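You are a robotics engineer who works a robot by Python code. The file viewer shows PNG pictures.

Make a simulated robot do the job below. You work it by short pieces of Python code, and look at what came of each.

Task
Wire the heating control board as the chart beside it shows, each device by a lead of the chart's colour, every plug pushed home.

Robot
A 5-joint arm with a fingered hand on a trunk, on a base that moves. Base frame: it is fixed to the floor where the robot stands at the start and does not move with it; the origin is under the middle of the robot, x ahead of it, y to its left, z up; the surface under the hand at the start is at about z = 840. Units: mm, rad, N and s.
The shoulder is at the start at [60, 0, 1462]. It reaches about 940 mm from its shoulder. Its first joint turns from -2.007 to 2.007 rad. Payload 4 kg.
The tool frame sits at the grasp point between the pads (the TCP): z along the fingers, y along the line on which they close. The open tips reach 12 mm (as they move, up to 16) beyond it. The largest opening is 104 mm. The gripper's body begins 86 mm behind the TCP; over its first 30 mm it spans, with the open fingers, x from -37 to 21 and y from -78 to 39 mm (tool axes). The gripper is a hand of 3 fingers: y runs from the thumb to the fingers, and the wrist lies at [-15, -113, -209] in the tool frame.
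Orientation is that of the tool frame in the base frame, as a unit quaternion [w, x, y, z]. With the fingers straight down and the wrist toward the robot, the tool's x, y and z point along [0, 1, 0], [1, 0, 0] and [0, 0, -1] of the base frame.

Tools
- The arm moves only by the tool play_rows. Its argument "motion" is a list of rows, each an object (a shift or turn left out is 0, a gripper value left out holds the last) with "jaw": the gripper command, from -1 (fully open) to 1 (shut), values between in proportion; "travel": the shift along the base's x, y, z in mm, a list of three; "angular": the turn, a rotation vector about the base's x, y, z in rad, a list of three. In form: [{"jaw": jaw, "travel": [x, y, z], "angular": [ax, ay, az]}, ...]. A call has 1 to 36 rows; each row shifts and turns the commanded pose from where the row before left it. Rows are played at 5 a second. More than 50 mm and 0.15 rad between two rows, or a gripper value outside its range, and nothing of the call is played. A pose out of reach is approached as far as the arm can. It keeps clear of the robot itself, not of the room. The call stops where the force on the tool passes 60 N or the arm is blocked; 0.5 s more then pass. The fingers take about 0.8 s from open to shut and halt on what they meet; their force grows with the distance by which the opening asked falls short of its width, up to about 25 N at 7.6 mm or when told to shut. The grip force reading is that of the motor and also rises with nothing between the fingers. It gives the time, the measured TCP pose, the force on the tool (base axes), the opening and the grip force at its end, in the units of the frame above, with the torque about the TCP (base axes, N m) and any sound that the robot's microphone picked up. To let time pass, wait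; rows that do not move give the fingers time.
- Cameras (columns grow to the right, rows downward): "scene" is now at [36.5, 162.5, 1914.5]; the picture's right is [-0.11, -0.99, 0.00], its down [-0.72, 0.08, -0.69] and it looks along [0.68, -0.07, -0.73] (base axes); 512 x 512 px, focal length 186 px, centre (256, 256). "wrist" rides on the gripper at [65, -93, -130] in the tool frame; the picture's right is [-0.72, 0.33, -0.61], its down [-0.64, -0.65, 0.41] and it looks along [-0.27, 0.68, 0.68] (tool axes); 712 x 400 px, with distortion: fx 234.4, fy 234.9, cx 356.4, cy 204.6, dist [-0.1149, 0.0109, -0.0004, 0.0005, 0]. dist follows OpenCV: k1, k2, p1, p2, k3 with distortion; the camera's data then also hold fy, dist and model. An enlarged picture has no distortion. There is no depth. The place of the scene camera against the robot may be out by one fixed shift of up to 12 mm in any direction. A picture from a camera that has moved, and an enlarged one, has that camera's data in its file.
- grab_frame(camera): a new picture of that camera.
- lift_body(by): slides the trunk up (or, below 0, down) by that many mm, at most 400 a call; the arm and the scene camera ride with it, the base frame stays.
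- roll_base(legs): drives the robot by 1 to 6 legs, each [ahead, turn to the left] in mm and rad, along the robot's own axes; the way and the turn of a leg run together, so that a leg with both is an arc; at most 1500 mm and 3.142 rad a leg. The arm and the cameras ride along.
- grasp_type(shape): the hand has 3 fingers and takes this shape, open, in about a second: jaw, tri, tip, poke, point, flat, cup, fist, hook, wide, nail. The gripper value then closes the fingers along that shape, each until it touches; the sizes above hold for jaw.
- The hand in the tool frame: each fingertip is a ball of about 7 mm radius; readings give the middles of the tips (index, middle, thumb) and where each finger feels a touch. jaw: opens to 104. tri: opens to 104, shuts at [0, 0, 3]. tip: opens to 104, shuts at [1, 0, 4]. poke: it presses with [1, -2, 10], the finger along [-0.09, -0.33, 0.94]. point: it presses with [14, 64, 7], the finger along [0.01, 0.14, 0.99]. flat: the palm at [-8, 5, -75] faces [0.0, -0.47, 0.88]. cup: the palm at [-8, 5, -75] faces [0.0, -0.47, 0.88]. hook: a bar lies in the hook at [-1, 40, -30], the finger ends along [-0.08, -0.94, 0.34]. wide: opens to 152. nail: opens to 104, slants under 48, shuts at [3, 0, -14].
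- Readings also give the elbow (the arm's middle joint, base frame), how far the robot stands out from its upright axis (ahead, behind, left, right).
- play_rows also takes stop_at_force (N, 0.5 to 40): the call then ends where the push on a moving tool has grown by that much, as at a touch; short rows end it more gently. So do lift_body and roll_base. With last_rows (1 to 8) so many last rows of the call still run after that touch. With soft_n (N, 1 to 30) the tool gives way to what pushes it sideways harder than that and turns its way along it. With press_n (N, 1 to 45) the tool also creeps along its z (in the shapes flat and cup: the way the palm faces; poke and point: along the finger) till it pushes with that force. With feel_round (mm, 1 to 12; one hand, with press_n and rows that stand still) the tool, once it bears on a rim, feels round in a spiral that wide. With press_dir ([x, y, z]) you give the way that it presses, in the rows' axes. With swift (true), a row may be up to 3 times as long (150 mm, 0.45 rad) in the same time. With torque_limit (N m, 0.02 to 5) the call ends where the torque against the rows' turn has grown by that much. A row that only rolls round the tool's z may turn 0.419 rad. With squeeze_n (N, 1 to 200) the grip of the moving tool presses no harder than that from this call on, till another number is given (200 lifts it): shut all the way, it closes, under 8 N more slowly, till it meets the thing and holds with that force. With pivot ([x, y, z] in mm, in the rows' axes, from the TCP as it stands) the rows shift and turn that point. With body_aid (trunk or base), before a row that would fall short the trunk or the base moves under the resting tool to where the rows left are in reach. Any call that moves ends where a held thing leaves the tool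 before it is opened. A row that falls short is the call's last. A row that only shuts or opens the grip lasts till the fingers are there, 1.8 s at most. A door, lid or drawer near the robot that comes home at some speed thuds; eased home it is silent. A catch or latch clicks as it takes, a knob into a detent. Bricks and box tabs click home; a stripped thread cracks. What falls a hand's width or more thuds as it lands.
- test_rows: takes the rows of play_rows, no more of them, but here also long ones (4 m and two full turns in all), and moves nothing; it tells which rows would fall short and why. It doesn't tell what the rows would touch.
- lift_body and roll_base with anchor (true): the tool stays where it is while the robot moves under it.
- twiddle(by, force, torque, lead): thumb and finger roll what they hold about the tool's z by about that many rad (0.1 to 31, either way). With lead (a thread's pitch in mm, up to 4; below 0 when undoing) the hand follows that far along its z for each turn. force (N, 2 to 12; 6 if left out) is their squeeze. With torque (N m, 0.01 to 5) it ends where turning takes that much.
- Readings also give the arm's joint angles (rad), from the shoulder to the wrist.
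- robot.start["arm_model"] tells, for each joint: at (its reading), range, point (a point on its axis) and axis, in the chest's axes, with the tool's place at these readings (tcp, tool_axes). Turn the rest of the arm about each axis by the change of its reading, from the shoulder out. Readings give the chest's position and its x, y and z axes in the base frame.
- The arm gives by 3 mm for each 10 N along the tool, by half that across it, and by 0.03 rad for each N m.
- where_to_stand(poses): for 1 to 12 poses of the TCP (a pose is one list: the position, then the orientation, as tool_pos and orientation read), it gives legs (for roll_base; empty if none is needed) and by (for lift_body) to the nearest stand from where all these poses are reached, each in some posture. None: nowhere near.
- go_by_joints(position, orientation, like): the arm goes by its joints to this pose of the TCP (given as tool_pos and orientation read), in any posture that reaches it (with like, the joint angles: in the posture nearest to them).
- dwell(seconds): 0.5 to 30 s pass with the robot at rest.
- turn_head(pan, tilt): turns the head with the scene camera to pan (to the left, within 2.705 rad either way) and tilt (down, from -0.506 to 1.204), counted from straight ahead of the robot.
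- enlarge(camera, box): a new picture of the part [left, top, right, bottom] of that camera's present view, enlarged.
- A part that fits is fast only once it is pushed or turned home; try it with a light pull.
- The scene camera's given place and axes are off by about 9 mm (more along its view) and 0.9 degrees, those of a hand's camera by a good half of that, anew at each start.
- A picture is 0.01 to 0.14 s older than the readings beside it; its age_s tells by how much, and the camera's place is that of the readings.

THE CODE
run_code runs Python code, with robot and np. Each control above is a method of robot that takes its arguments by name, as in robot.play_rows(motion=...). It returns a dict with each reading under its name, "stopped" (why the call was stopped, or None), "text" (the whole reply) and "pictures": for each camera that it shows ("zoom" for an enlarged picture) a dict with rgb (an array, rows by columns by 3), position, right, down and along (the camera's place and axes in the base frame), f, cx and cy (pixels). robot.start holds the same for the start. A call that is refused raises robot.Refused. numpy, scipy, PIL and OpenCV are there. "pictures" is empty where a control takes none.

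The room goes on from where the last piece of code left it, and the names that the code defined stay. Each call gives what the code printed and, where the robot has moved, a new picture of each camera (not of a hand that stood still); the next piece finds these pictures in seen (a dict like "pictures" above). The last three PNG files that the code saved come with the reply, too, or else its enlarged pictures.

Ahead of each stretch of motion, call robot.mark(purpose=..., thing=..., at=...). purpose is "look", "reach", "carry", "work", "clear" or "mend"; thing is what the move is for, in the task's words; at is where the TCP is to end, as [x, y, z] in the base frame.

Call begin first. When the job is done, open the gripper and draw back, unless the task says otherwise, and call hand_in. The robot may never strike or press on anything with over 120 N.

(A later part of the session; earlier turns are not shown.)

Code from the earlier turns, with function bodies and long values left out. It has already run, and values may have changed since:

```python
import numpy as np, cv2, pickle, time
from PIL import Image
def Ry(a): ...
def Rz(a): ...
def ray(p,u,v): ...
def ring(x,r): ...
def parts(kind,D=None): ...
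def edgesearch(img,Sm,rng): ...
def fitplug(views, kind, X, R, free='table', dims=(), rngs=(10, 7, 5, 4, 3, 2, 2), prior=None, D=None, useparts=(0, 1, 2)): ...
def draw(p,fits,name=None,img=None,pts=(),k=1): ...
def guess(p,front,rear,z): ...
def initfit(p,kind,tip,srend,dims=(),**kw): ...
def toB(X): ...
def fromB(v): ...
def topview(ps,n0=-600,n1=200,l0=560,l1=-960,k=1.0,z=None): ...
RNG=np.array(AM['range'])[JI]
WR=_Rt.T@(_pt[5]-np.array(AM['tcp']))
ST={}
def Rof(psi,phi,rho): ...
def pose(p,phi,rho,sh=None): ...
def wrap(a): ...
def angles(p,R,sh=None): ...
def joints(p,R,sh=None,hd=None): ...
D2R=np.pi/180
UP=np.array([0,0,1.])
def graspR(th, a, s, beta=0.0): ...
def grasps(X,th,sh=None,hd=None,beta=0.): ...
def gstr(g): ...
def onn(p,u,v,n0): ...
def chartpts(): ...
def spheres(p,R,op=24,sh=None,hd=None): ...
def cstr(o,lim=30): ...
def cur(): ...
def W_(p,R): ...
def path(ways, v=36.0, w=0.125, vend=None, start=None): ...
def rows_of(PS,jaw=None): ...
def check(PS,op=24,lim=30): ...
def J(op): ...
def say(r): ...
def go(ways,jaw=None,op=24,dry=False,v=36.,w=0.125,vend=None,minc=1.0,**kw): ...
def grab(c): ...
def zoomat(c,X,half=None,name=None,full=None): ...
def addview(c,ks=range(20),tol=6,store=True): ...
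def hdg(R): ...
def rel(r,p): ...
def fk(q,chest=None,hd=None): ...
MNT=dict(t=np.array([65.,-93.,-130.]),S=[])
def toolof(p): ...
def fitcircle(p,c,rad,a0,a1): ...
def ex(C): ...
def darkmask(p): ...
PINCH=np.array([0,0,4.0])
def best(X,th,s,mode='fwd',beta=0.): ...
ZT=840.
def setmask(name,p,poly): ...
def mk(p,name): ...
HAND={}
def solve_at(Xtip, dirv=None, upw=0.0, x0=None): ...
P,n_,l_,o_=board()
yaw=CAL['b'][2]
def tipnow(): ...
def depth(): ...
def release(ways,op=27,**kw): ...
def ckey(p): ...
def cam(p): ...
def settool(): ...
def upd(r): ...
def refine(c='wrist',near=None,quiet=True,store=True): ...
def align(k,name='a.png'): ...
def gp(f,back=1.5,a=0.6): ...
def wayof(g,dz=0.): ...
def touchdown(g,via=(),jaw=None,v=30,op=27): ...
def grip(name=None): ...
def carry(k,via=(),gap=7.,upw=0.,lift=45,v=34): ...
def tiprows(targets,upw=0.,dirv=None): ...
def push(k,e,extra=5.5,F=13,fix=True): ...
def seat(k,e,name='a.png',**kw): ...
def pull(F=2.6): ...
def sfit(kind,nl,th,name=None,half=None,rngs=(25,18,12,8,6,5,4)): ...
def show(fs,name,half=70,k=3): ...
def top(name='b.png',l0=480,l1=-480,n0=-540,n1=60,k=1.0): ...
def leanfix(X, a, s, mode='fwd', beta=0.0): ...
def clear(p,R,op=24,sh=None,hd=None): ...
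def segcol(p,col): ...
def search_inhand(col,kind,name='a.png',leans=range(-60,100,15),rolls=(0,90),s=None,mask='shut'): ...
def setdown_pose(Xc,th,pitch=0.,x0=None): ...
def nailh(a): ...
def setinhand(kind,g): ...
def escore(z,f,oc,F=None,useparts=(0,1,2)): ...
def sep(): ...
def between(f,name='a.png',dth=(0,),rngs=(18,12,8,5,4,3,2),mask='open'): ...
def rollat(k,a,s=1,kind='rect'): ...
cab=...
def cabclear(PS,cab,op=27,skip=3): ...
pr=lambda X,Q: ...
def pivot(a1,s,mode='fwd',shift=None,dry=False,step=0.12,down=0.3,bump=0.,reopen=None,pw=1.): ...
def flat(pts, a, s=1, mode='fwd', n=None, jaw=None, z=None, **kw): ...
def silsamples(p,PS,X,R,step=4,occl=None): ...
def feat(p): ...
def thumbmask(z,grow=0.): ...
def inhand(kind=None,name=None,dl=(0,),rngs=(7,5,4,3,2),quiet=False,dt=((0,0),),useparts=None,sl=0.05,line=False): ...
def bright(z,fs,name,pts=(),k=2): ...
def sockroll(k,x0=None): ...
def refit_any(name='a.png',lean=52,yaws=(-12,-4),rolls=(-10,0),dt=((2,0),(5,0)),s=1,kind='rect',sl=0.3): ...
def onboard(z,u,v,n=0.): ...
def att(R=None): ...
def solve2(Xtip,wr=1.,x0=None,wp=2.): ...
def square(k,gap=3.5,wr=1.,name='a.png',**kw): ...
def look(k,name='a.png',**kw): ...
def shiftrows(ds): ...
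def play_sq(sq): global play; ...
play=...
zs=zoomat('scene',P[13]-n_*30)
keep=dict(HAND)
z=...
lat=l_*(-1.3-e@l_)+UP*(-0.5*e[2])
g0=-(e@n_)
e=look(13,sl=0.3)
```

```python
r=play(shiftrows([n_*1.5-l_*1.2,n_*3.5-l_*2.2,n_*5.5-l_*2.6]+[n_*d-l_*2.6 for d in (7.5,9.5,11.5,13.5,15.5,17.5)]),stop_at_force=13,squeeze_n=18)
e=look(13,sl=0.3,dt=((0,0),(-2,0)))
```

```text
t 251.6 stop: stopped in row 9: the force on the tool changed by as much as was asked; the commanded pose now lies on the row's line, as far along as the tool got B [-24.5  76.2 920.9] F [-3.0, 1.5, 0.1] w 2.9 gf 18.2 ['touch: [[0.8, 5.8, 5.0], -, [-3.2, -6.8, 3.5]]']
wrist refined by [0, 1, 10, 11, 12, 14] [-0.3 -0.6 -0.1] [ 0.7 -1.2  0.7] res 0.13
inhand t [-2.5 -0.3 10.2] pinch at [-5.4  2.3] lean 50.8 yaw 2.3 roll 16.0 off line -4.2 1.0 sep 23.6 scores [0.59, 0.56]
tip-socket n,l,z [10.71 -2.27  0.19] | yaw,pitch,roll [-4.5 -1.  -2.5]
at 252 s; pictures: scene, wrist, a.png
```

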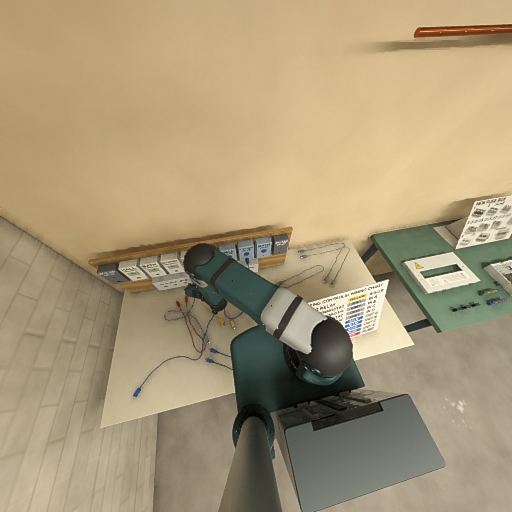

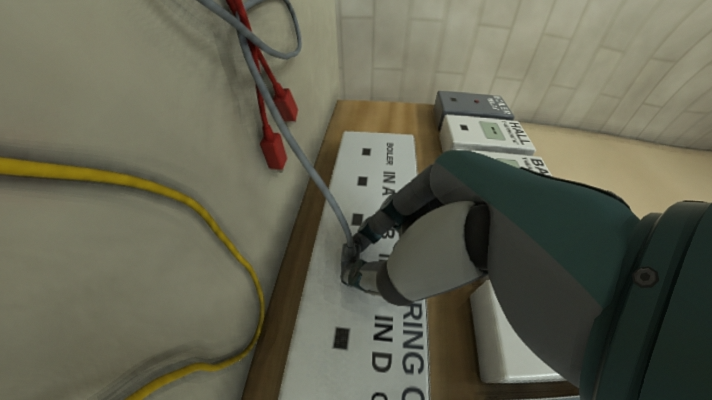

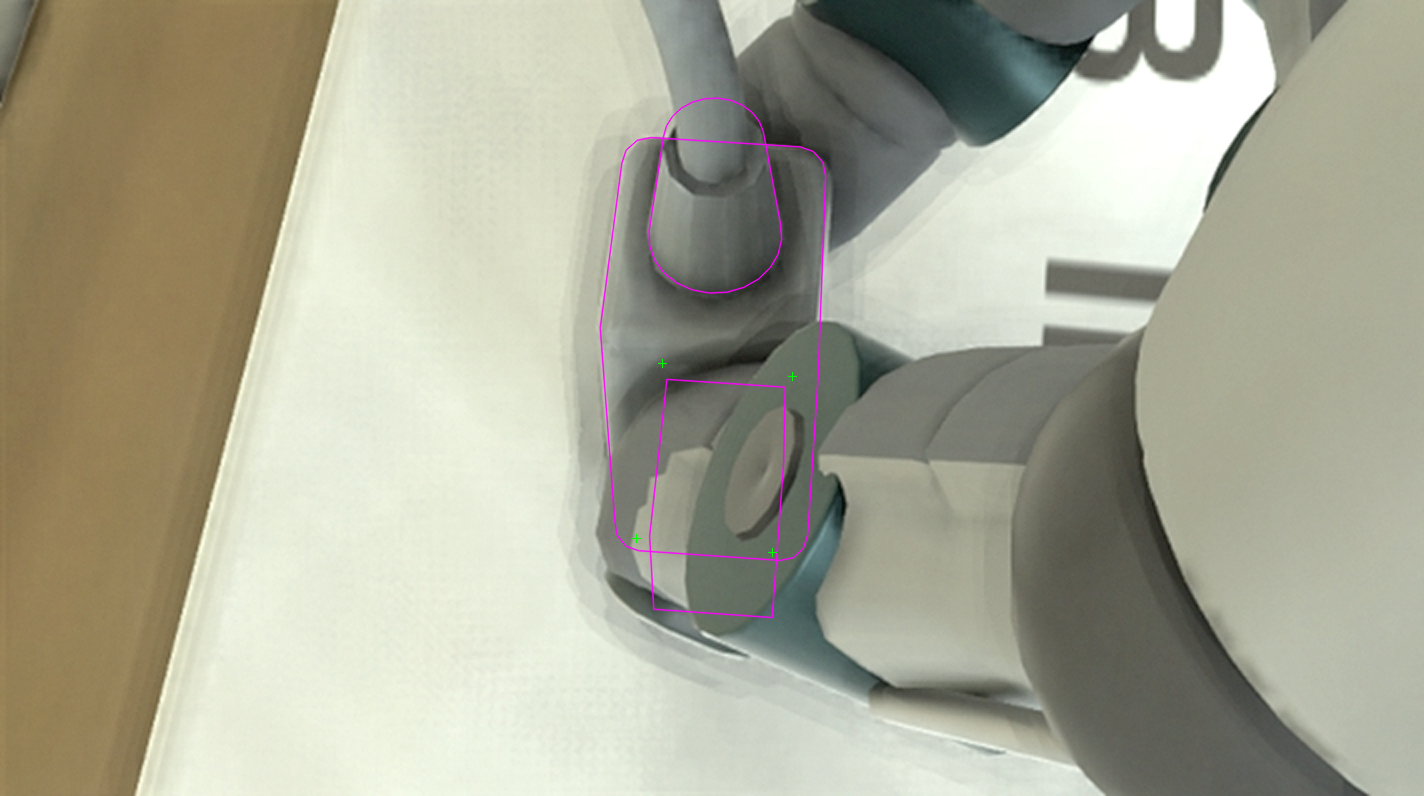

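```python
r=play(shiftrows([n_*d+l_*0.5 for d in (2,3.5,5,6.5,8,9.5)]),stop_at_force=16,squeeze_n=200)
print(r['text'][-700:])
e=look(13,sl=0.3,dt=((0,0),(-2,0)))
```

```text
t 253.2 stop: None B [-20.3  76.3 921. ] F [-15.7, 0.8, 0.0] w 3.1 gf 24.7 ['touch: [[0.4, 7.2, 4.9], -, [-2.2, -8.1, 3.2]]', 'heard: snap']
 0.055, 0.904, 0.101]
contact_force: [-15.7, 0.8, 0.0]
torque: [-0.02, -0.01, 0.09]
grip_width: 3.1
gripper_force: 24.7
shape: tip
fingertips: [[2.5, 10.1, 5.0], [-8.4, -2.1, -57.3], [-3.4, -11.8, 3.0]]
touch: [[0.4, 7.2, 4.9], -, [-2.2, -8.1, 3.2]]
joint angles: [-0.742, 1.428, 0.0, 1.735, 0.0, -1.21, -0.913]
elbow: [691.3, -50.0, 1393.9]
joints allow a turn about the tool's z of: [0.0, 0.0]
trunk travel left (down, up): [-897.0, 93.0]
robot x, y, heading: [403.5, -310.9, 0.103]
stands out: [512.0, 286.0, 414.0, 326.0]
chest position: [403.1, -311.7, 1384.7]
chest axes: [[0.9945, 0.1047, 0.0014], [-0.1047, 0.9945, -0.0004], [-0.0014, 0.0003, 1.0]]
head pan, tilt: [-0.201, 0.998]
heard: snap
wrist refined by [0, 1, 10, 11, 12, 14] [-2.  -1.2 -0.8] [-0.1 -0.2  0.6] res 0.08
inhand t [-1.5 -1.   8.5] pinch at [-4.1  2.1] lean 49.9 yaw 2.7 roll 13.8 off line -3.1 -1.0 sep 22.8 scores [0.59, 0.61]
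tip-socket n,l,z [12.65 -2.74  0.81] | yaw,pitch,roll [-4.6 -0.2 -0.6]
at 253 s; pictures: scene, wrist, a.png
```

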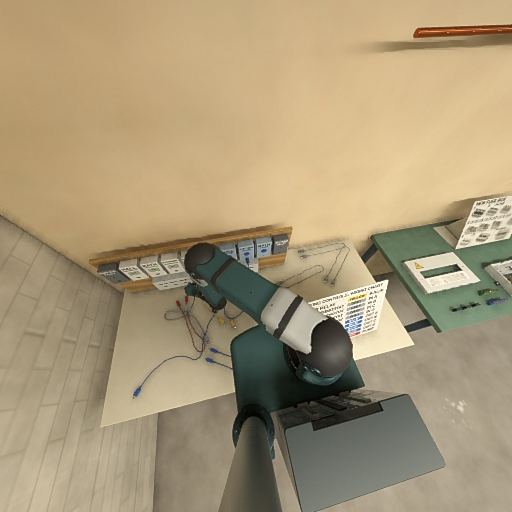

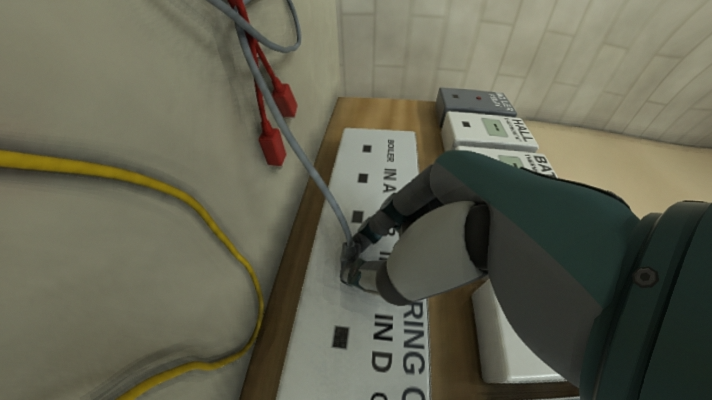

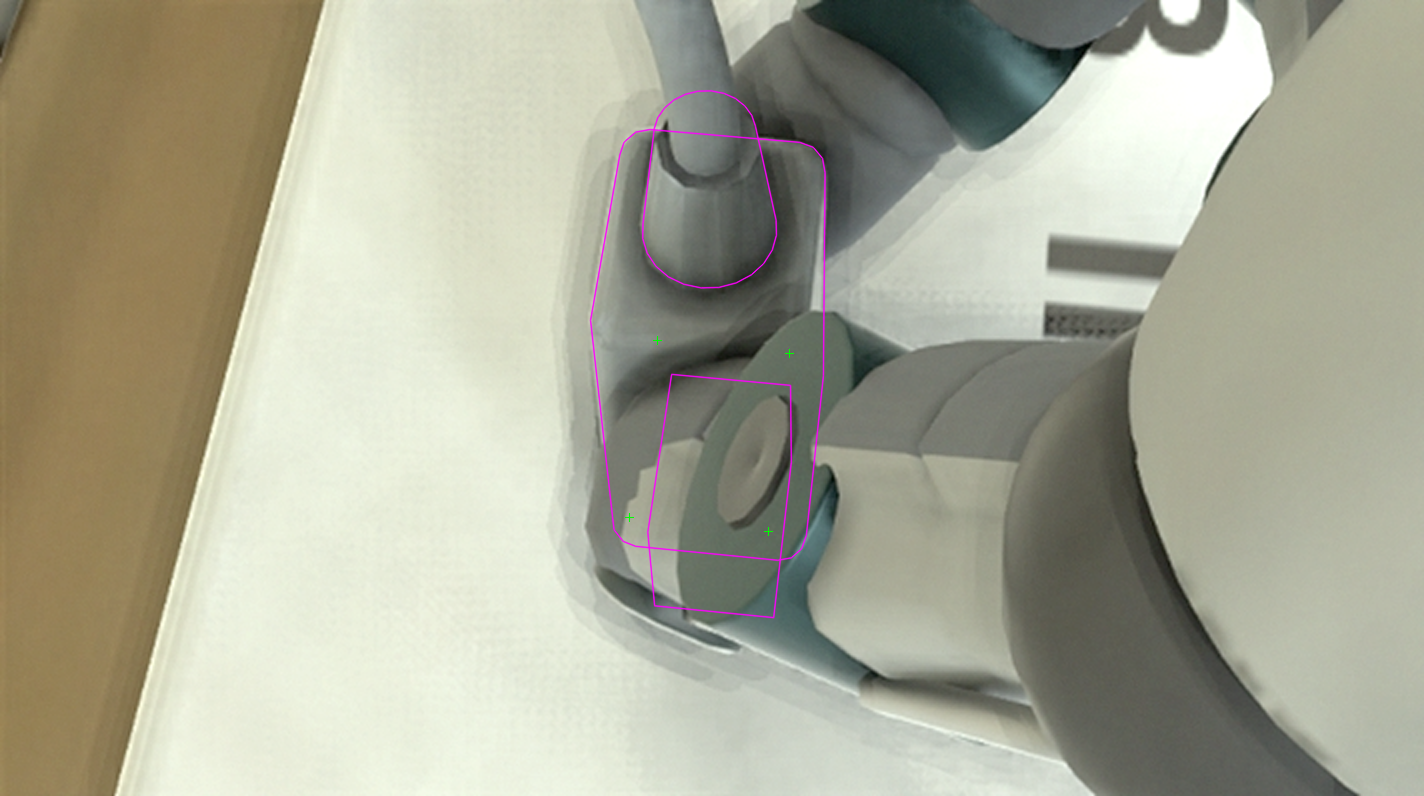

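```python
def pull(F=2.6,k=0.62):
    f=-np.array(ST['r']['contact_force'])@n_;d=(max(f,0)+F)*k
    return play(shiftrows([-n_*d/2,-n_*d])+[{},{}])
pull();e=look(13,sl=0.3,dt=((0,0),(2,0)));print(ST['r']['fingertips'])
SEAT13=dict(HAND);SEAT13.update(p=ST['p'].copy(),Rt=ST['R'].copy(),ft=np.array(ST['r']['fingertips']))
z=HAND['z'];oc=thumbmask(z);X0=P[13]-n_*13.9
f=fitplug([(z,oc)],'rect',X0,Rz(yaw),free='all',rngs=(7,5,4,3,2,2),useparts=(0,2),prior=lambda X,Q:np.r_[((X+Q[:,0]*20-P[13])@l_)/0.03,(X-X0)@n_/0.1])
print('constrained',np.round(toB(f['X'])-toB(P[13]),2),np.round(np.degrees([f['R'][:,0]@l_,f['R'][2,0],f['R'][2,1]]),1),escore(z,f,oc,None,(0,2)),np.round((ST['p']+SEAT13['ft'][[0,2]]@ST['R'].T-f['X'])@f['R'],1));bright(z,[f],'b.png')
```

```text
t 254.0 stop: None B [-23.1  76.2 920.3] F [6.0, 0.5, -2.0] w 2.2 gf 24.9 ['mean force: [4.61, 1.18, -1.69]', 'touch: [[0.6, 6.9, 5.2], -, [-2.9, -7.0, 2.7]]']
wrist refined by [0, 1, 10, 11, 12, 14] [-1.2 -1.3 -0.8] [ 1.1 -0.4  0.2] res 0.11
inhand t [-2.8 -0.8  9.7] pinch at [-5.9  1.9] lean 51.4 yaw 4.8 roll 16.9 off line -0.8 1.5 sep 22.9 scores [0.57, 0.6]
tip-socket n,l,z [12.51 -1.09 -0.23] | yaw,pitch,roll [-1.9 -1.3 -3.3]
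[[2.5, 10.1, 5.0], [-8.4, -2.1, -57.3], [-3.6, -11.9, 2.9]]
constrained [-13.91   0.4    0.03] [-1.1 -2.  -0.5] 0.5614116191864014 [[ -6.4  10.8   1.9]
 [ -6.4 -12.1   2.4]]
at 254 s; pictures: scene, wrist, a.png, b.png
```

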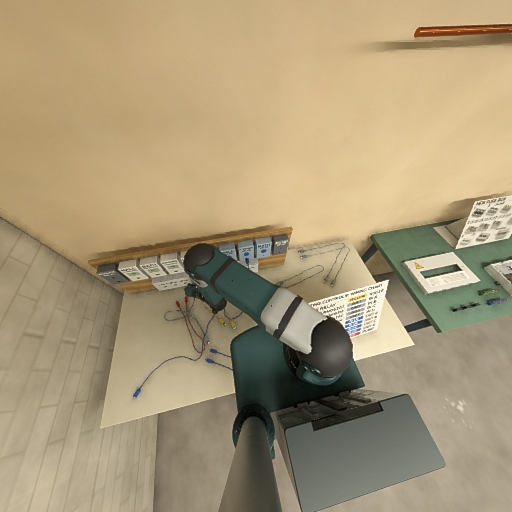

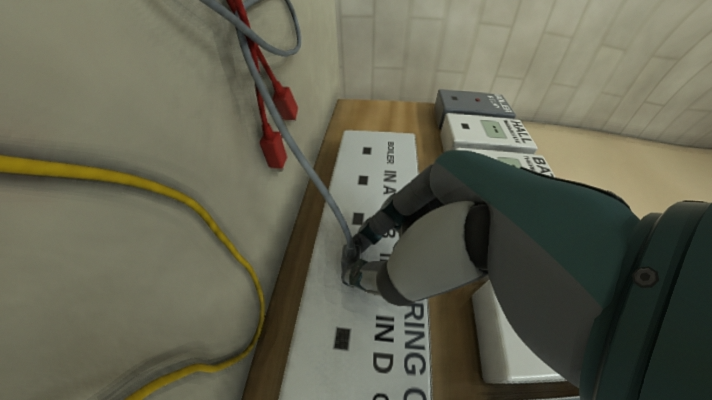

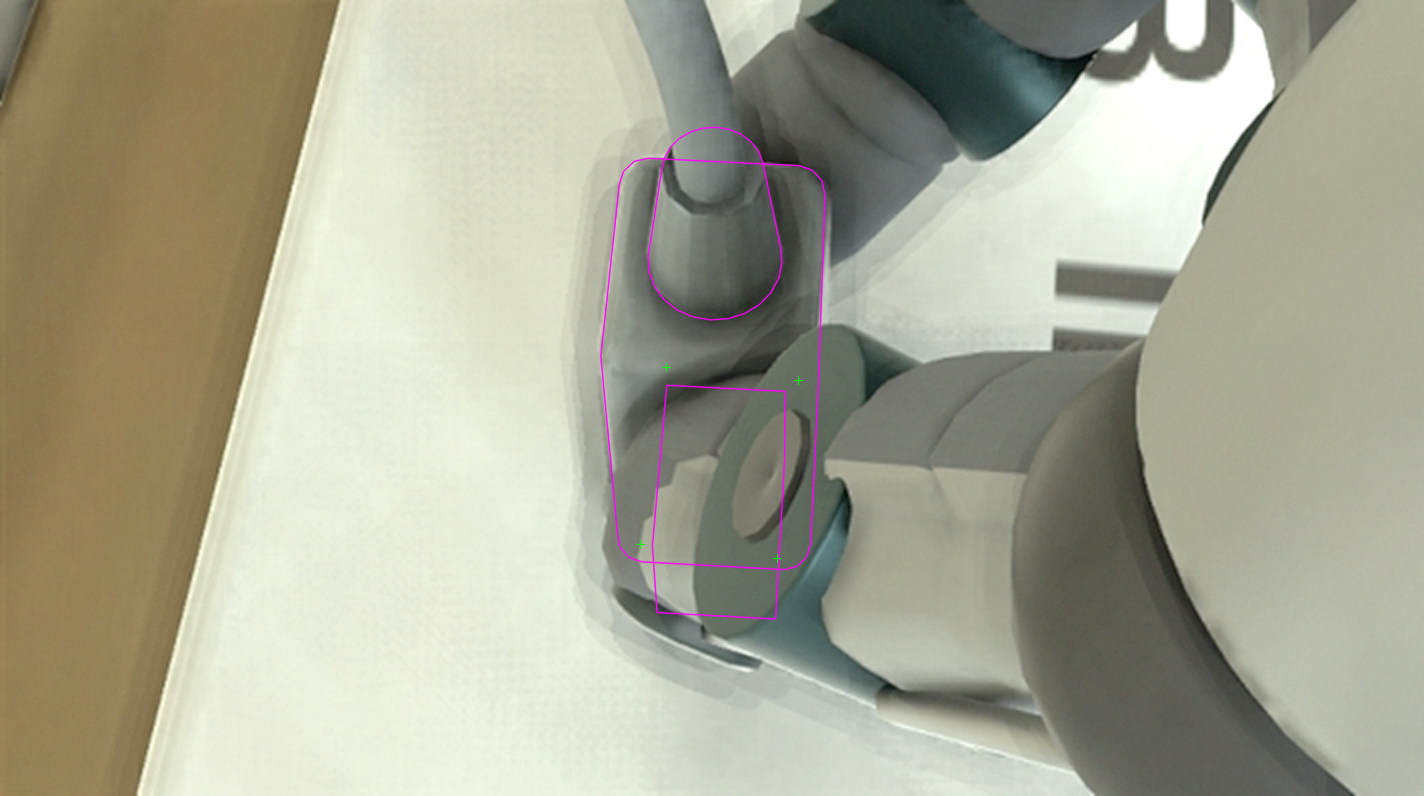

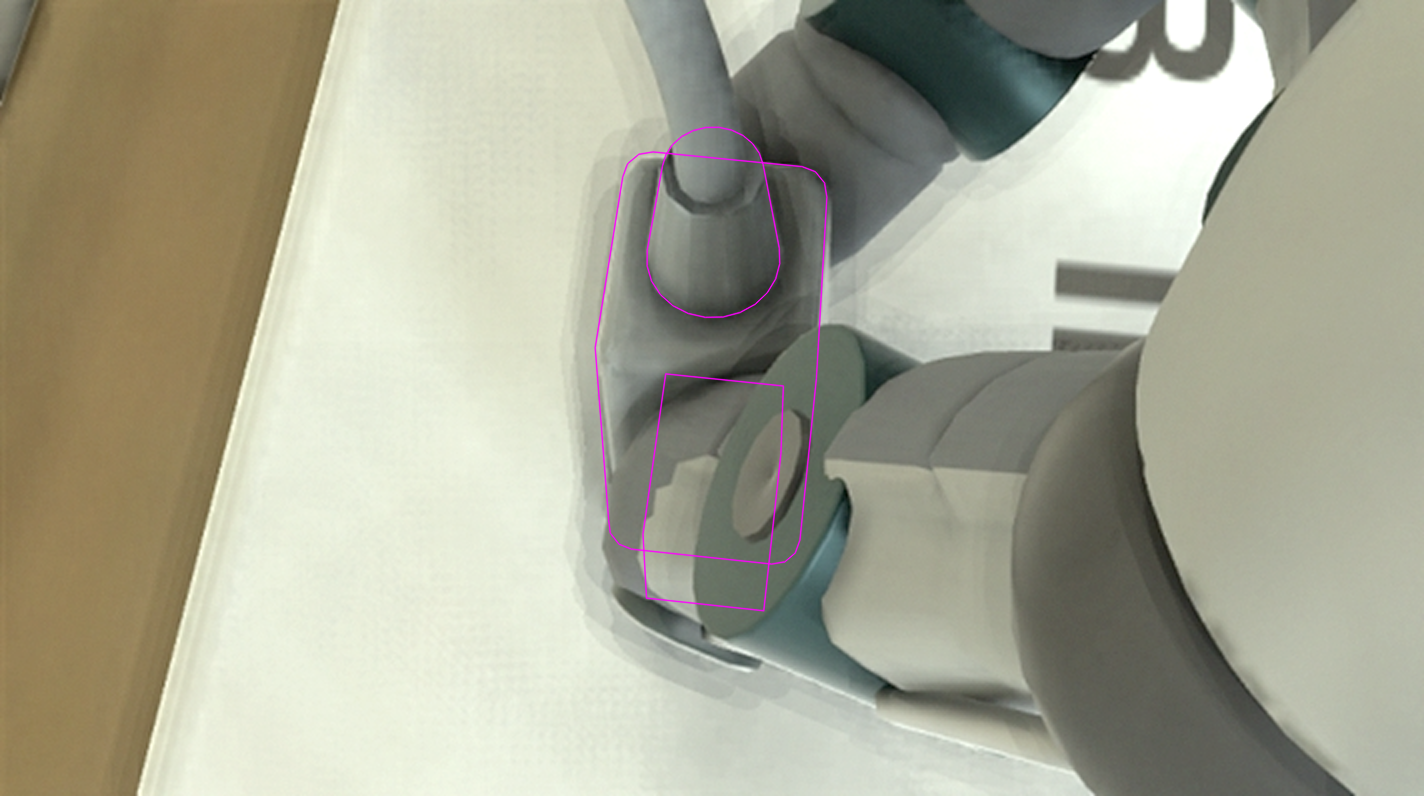

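```python
refine('scene');fa=sfit('rect',(-260,-58),-150);show([fa],'a.png')
Xs=fromB([-270,-60,ZT+10.5]);g=leanfix(Xs,37*D2R,1,'rev');print(gstr(g),np.degrees(wrap(g['th']-yaw))%360,np.round([g['phi'],g['rho']],2),np.round(g['q'],2),cstr(clear(g['p'],g['R'],27),45))
g2=leanfix(fromB([-272,-14,ZT+10.5]),37*D2R,1,'rev');print(gstr(g2),np.degrees(wrap(g2['th']-yaw))%360,cstr(clear(g2['p'],g2['R'],27),45))
C,rr,nm,q,m=spheres(g2['p'],g2['R']);print({n:np.round(toB(c)-[0,0,ZT]) for n,c in zip(nm,C) if n in('cam','thb','idx','wrist','hand','palm')})
print(cur(),RNG)
im=top('b.png',l0=480,l1=-300,n0=-540,n1=60,k=1.5)
```

```text
scene refined by [0, 1, 2, 3, 8, 9, 10, 11, 12] [ 0.1 -0.2  0.1] [0.3 0.2 0.1] res 0.07
rect [-243.7  -56.4] heading -137.0 good 1.00
(L rev a=37 m=0.76) 176.2407986311689 [2.45 2.24] [-0.84  1.52  1.37  1.13  2.24] tips 3 tip; table 15 idx
(L rev a=37 m=0.76) 181.7474880457103 tips 3 tip; table 15 idx
{'idx': array([-219.,  -44.,   64.]), 'thb': array([-227.,   37.,   78.]), 'palm': array([-213.,   38.,  105.]), 'hand': array([-182.,   67.,  156.]), 'wrist': array([-159.,  103.,  190.]), 'cam': array([-142.,   83.,   78.])}
[857.26 113.79 920.86   0.38  -0.91] [[-1.95  1.95]
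 [-0.31  2.71]
 [ 0.03  2.57]
 [-2.01  2.01]
 [-3.    3.  ]]
at 254 s; pictures: a.png, b.png
```

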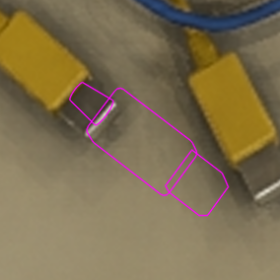

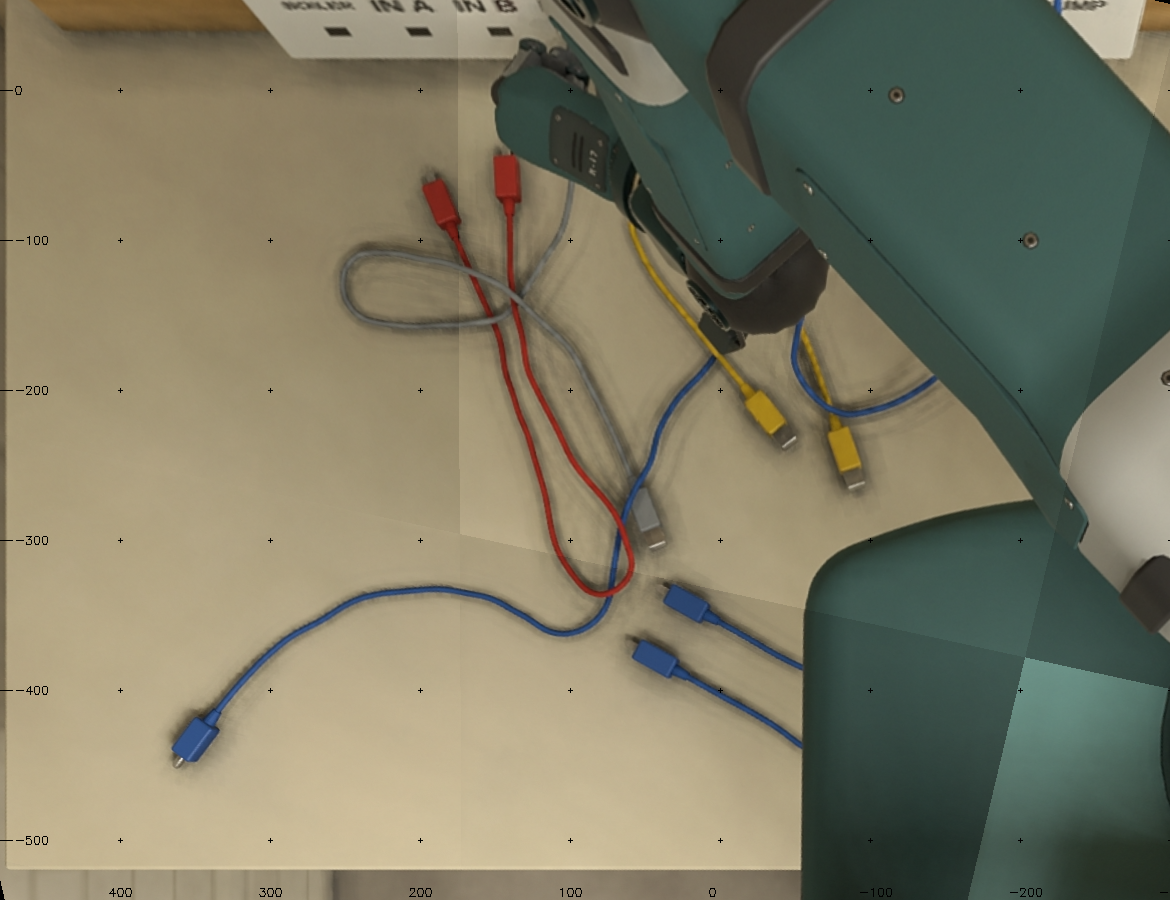

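```python
fa=sfit('rect',(-214,-30),-140);fb=sfit('rect',(-237,-84),-165);show([fa,fb],'a.png')
Xa=toB(fa['X'])
ycab=fromB(np.array([[-37,75,916],[-60,78,911],[-85,88,895],[-110,103,872],[-135,130,852],[-155,160,844]],float))
for nl in ((-236,-35),(-245,5),(-228,5),(-232,25)):
    g=leanfix(fromB([nl[0],nl[1],ZT+10.5]),37*D2R,1,'rev');print(nl,round(np.degrees(wrap(g['th']-yaw))%360),np.round([g['phi'],g['rho']],2),cstr(clear(g['p'],g['R'],27),70),cabclear([(g['p'],g['R'])],ycab,skip=0),cabclear([(g['p'],g['R'])],cab,skip=0))
zs=zoomat('scene',fromB([-120,100,860]));draw(zs,[],'b.png',k=2,pts=list(ycab))
Image.fromarray(draw(ST['wf'],[],pts=list(ycab),k=2)).save('c.png')
```

```text
rect [-214.8  -29.6] heading -140.4 good 0.88
rect [-236.5  -81.4] heading -161.5 good 0.82
(-236, -35) 175 [2.45 2.24] dev 58 wrist; wc 67 wrist; tips 3 tip; table 15 idx (np.float64(24.5), 'cam', 0) (np.float64(43.6), 'idx', 0)
(-245, 5) 180 [2.45 2.24] tips 3 tip; table 15 idx; joint 59 [-0.91  1.63  1.04  1.35  2.24] (np.float64(14.8), 'cam', 0) (np.float64(55.9), 'idx', 0)
(-228, 5) 178 [2.45 2.24] dev 56 wrist; wc 65 wrist; tips 3 tip; table 15 idx; joint 50 [-0.87  1.65  0.98  1.39  2.24] (np.float64(2.9), 'cam', 0) (np.float64(46.7), 'idx', 0)
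(-232, 25) 180 [2.45 2.24] dev 65 wrist; tips 3 tip; table 15 idx; joint 39 [-0.92  1.69  0.89  1.45  2.24] (np.float64(19.0), 'cam', 0) (np.float64(61.8), 'idx', 0)
at 254 s; pictures: a.png, b.png, c.png
```

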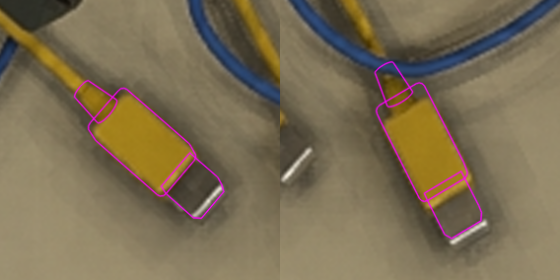

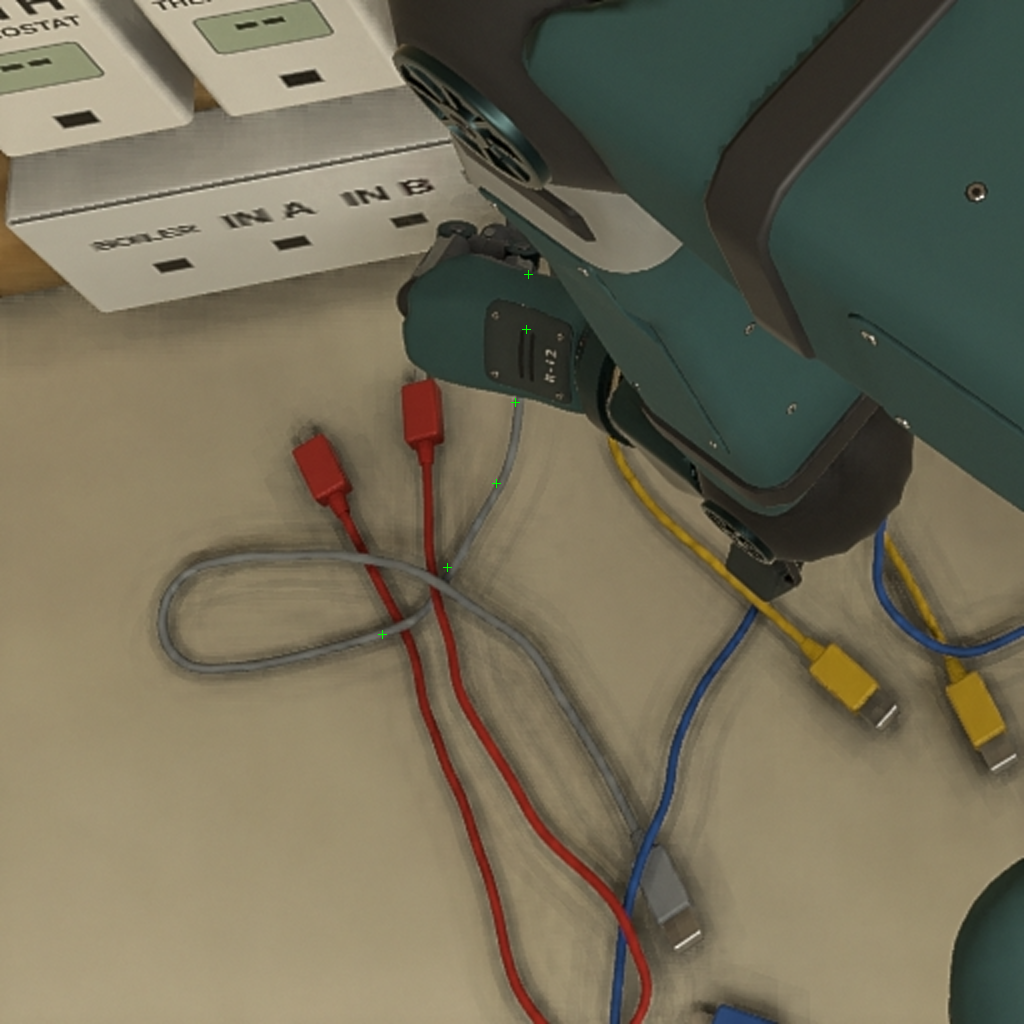

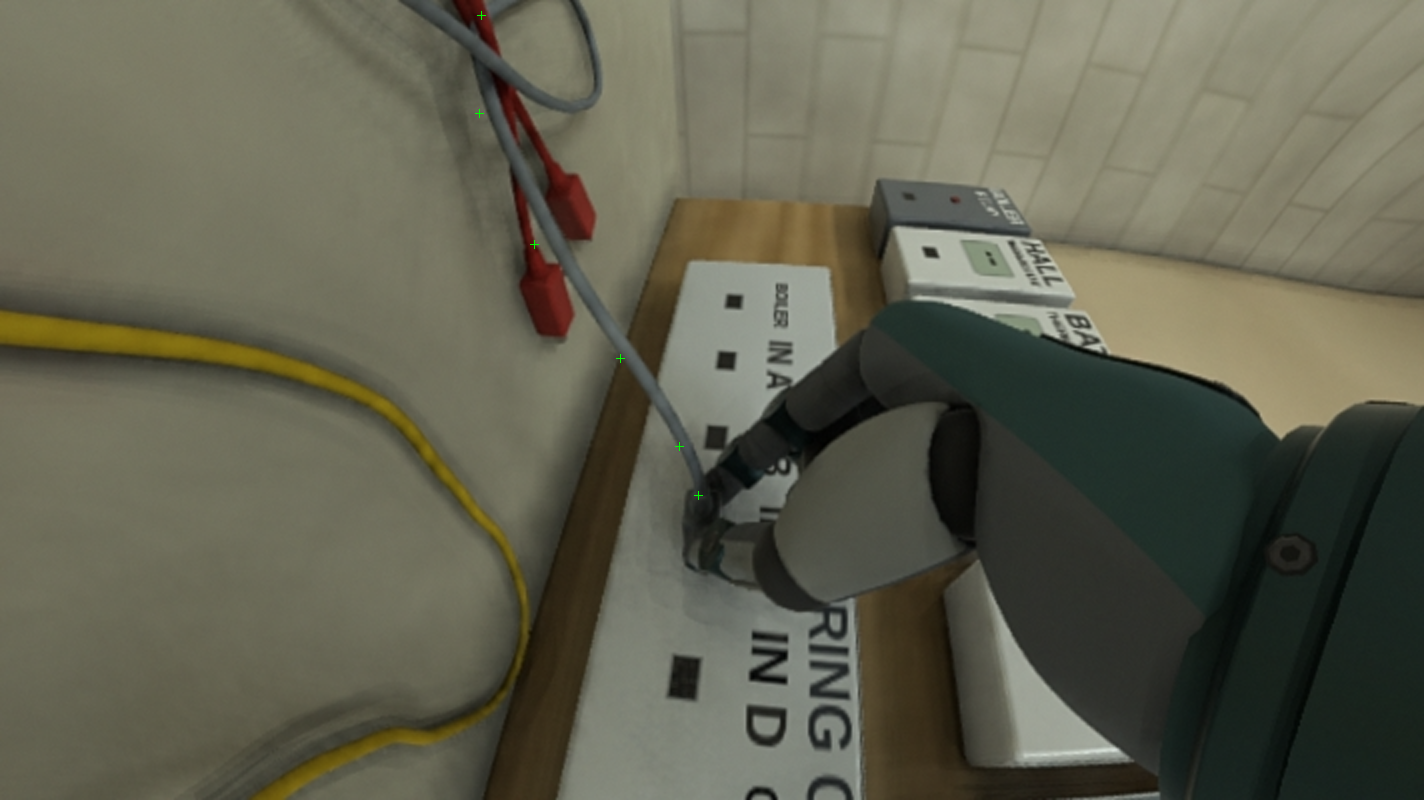

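```python
cp=ST['p']+ST['R']@MNT['t'];print(toB(cp),toB(ST['p']+ST['R']@WR))
zs=zoomat('scene',cp);im=draw(zs,[],k=4,pts=[cp]);Image.fromarray(im[600:1500,600:1500]).save('a.png')
```

```text
[-175.45   -4.87  934.64] [-188.29  -49.71 1039.2 ]
at 254 s; pictures: a.png
```

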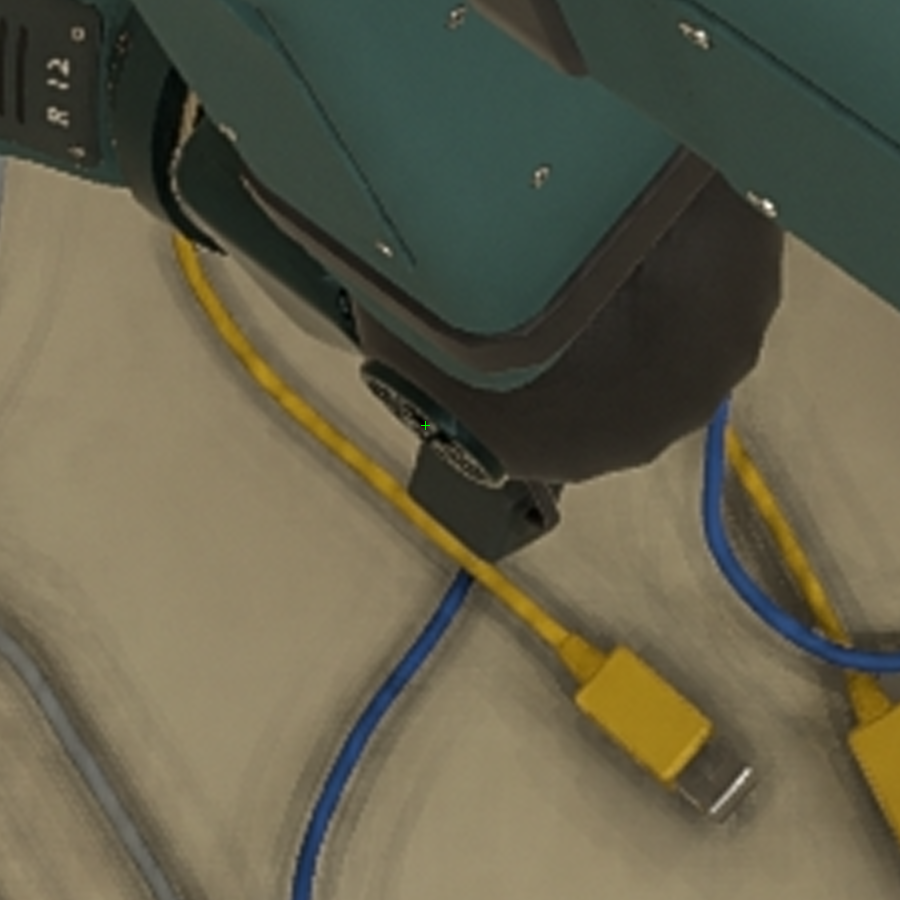

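```python
ycab=fromB(np.array([[-37,75,916],[-60,78,914],[-85,88,901],[-110,103,878],[-135,130,857],[-155,160,844]],float))
g=leanfix(fromB([-241,-85,ZT+10.5]),38.5*D2R,1,'rev');print(gstr(g),np.round([g['phi'],g['rho']],2),np.degrees(wrap(g['th']-yaw))%360)
c=cur();w1=c.copy();w1[:3]-=ST['R'][:,2]*38;w1[2]+=8
W=[w1,np.r_[fromB([-150,30,985]),1.0,0.0],np.r_[fromB([-235,-45,960]),2.0,1.55],wayof(g,30)]
PS=go(W,dry=True,op=27);print(cabclear(PS,ycab),cabclear(PS,cab))
```

```text
(L rev a=38 m=0.78) [2.47 2.22] 169.81928333585273
rows 35 | wc 22 tip@1
(np.float64(47.8), 'tip', 3) (np.float64(49.8), 'hand', 35)
at 254 s; pictures: none, as the robot has not moved
```

```python
robot.mark(purpose='clear',thing='grey plug in IN C, then on to the yellow lead',at=[float(v) for v in W[-1][:3]])
release(W,op=27)
def wfit(f,name='a.png',rngs=(25,18,12,8,5,4,3,2),half=70,free='table'):
    z=zoomat('wrist',f['X'],half=half,full=ST['wf']);h=fitplug([(z,mk(z,'open'))],f['kind'],f['X'],f['R'],rngs=rngs,free=free);h['z']=z
    print(np.round(toB(h['X']),1),'heading %.1f good %.2f'%(np.degrees(wrap(hdg(h['R'])-yaw)),h['good']))
    if name: draw(z,[h],name)
    return h
fb2=wfit(fb)
```

```text
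rows 35 | wc 25 tip@1
t 262.7 stop: None B [-241.7  -85.6  883.6] F [0.7, -0.7, 0.3] w 26.9 gf 0.1 []
   miss [-2.8 -1.6  0.6]
[-235.1  -81.5  846.4] heading -159.6 good 0.73
at 263 s; pictures: scene, wrist, a.png
```

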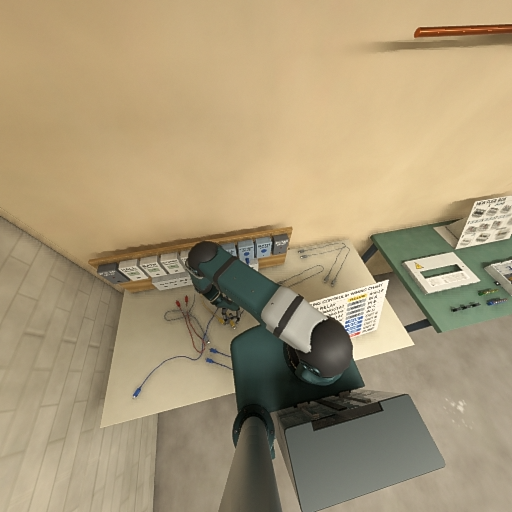

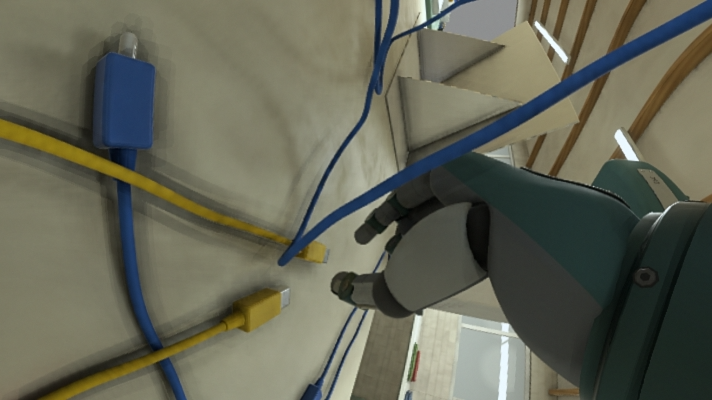

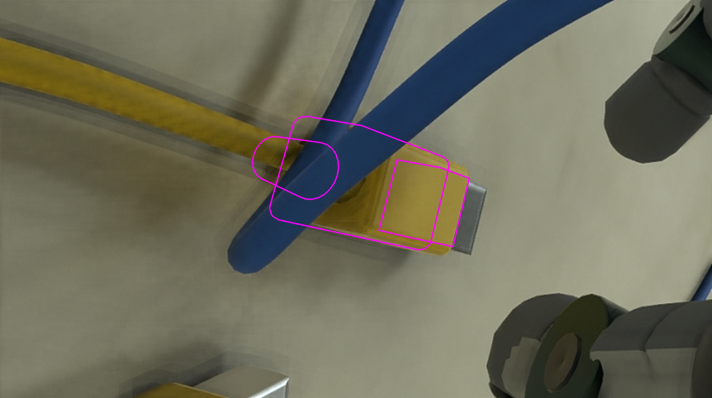

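```python
p=ST['wf'];m=segcol(p,'blue')
def cordpts(p,pts,dia=4.2,col='blue'):
    m=cv2.resize(p['rgb'],None,fx=4,fy=4,interpolation=cv2.INTER_CUBIC);q=dict(p);q['rgb']=m;M=segcol(q,col).astype(np.uint8);D=cv2.distanceTransform(M,cv2.DIST_L2,5);out=[]
    for u,v in pts:
        w=D[int(v*4)-24:int(v*4)+25,int(u*4)-24:int(u*4)+25];j,i=np.unravel_index(np.argmax(w),w.shape);uu,vv=(int(u*4)-24+i)/4,(int(v*4)-24+j)/4;rad=w.max()/4
        o,d=ray(p,uu,vv);A=np.linspace(0,np.pi,12,endpoint=False)
        an=[np.arccos(np.clip(ray(p,uu+rad*np.cos(a),vv+rad*np.sin(a))[1]@ray(p,uu-rad*np.cos(a),vv-rad*np.sin(a))[1],-1,1)) for a in A]
        out.append(o+d*dia/np.mean(an))
    return np.array(out)
cp_=cordpts(p,[(300,246),(340,213),(400,180),(450,155),(520,116),(600,68),(680,22)]);print(np.round(toB(cp_)));print('check',np.round(toB(cordpts(p,[(125,215),(135,290)]))))
cab=np.r_[[P[6]-n_*37],cp_[::-1]]
for dz,dl in((0,0),(-30,0),(-30,20),(-30,43)):
    pp=ST['p']+UP*dz+l_*dl;c=cur();print(dz,dl,cabclear([(pp,pose(pp,c[3],c[4]))],cab,skip=0))
z=fb2['z'];bm=cv2.dilate(segcol(z,'blue').astype(np.uint8),np.ones((9,9),np.uint8));oc0=mk(z,'open');oc=lambda q:oc0(q) or bm[int(np.clip(q[1],0,399)),int(np.clip(q[0],0,711))]>0
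X0=fb2['X']-n_*5-l_*3;h=fitplug([(z,oc)],'rect',X0,fb['R'],rngs=(25,18,12,8,5,4,3,2));draw(z,[h],'a.png');print(toB(h['X']),np.degrees(hdg(h['R'])-yaw))
ha=wfit(fa,'b.png')
```

```text
[[-160.  -51.  895.]
 [-174.  -77.  899.]
 [-153.  -79.  927.]
 [-143.  -80.  942.]
 [-140.  -93.  959.]
 [-130. -110.  986.]
 [-127. -142. 1023.]]
check [[-131.  -35.  847.]
 [-149.  -17.  845.]]
0 0 (np.float64(14.1), 'palm', 0)
-30 0 (np.float64(-2.6), 'hand', 0)
-30 20 (np.float64(4.8), 'palm', 0)
-30 43 (np.float64(6.4), 'idx', 0)
[-235.12  -81.61  846.35] -160.01479610820982
[-217.6  -31.7  846.4] heading -140.7 good 0.85
at 263 s; pictures: a.png, b.png
```

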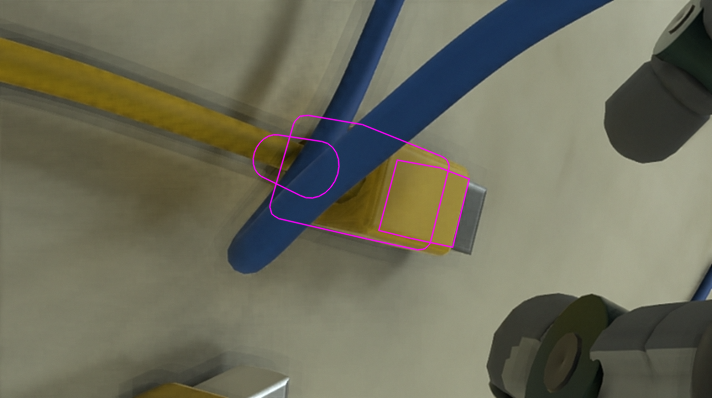

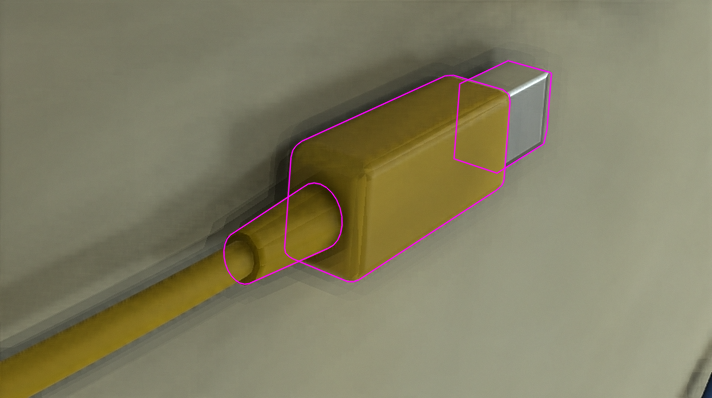

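```python
h=fitplug([(z,oc)],'rect',fromB([-243,-86,ZT+6.35]),Rz(yaw-163*D2R),rngs=(8,6,5,4,3,2));draw(z,[h],'b.png');Xb=toB(h['X']);print(Xb,np.degrees(hdg(h['R'])-yaw))
assert abs(Xb[0]+241)<5 and abs(Xb[1]+85)<4
g=leanfix(fromB([Xb[0]-1.5,Xb[1]-1,ZT+11]),38.5*D2R,1,'rev')
robot.mark(purpose='reach',thing='yellow plug',at=[float(v) for v in g['p']])
touchdown(g,v=20)
Xp=toB(ST['p']+ST['R']@PINCH);print(Xp)
robot.mark(purpose='reach',thing='yellow plug: line it up between the fingers',at=[float(v) for v in fromB([Xp[0]-4,Xp[1]+37,853])])
g=flat([fromB([Xp[0]-3,Xp[1]+18,0]),fromB([Xp[0]-4,Xp[1]+37,0])],38.5*D2R,1,'rev',z=0.4)
f=dict(kind='rect',X=fromB([Xp[0]-4,Xp[1]+31,ZT+6.35]),R=Rz(yaw+182*D2R));h=between(f,dth=(0,-10,10));print(toB(h['X']))
```

```text
[-242.15  -84.21  846.35] -161.25382458285532
rows 4 | tips 6 tip@4; table 18 idx@4
t 263.9 stop: None B [-241.8  -84.8  854.4] F [-0.5, -0.2, -0.5] w 26.9 gf 0.1 []
   miss [-0.4  0.8 -1.5] [-4.  1. -2.]
t 265.5 stop: stopped in row 5: the force on the tool changed by as much as was asked; the commanded pose now lies on the row's line, as far along as the tool got B [-240.9  -84.7  852.2] F [0.0, 0.0, 0.6] w 26.7 gf 0.1 ['touch: [[3.6, 23.0, 13.3], -, [3.2, -24.8, 12.3]]']
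[-243.17  -83.9   849.22]
rows 6 | tips 2 tip@1; table 14 idx@1
heading suited 175.6
t 267.3 stop: None B [-245.  -47.  854.] F [-0.6, -0.1, 0.5] w 26.7 gf 0.0 []
between: t [1.1 9.9 9.4] along 4.1 yaw 9.1 heading -175.5 scores [0.73, 0.73, 0.59]
[-250.5   -56.69  846.35]
at 267 s; pictures: scene, wrist, b.png, a.png
```

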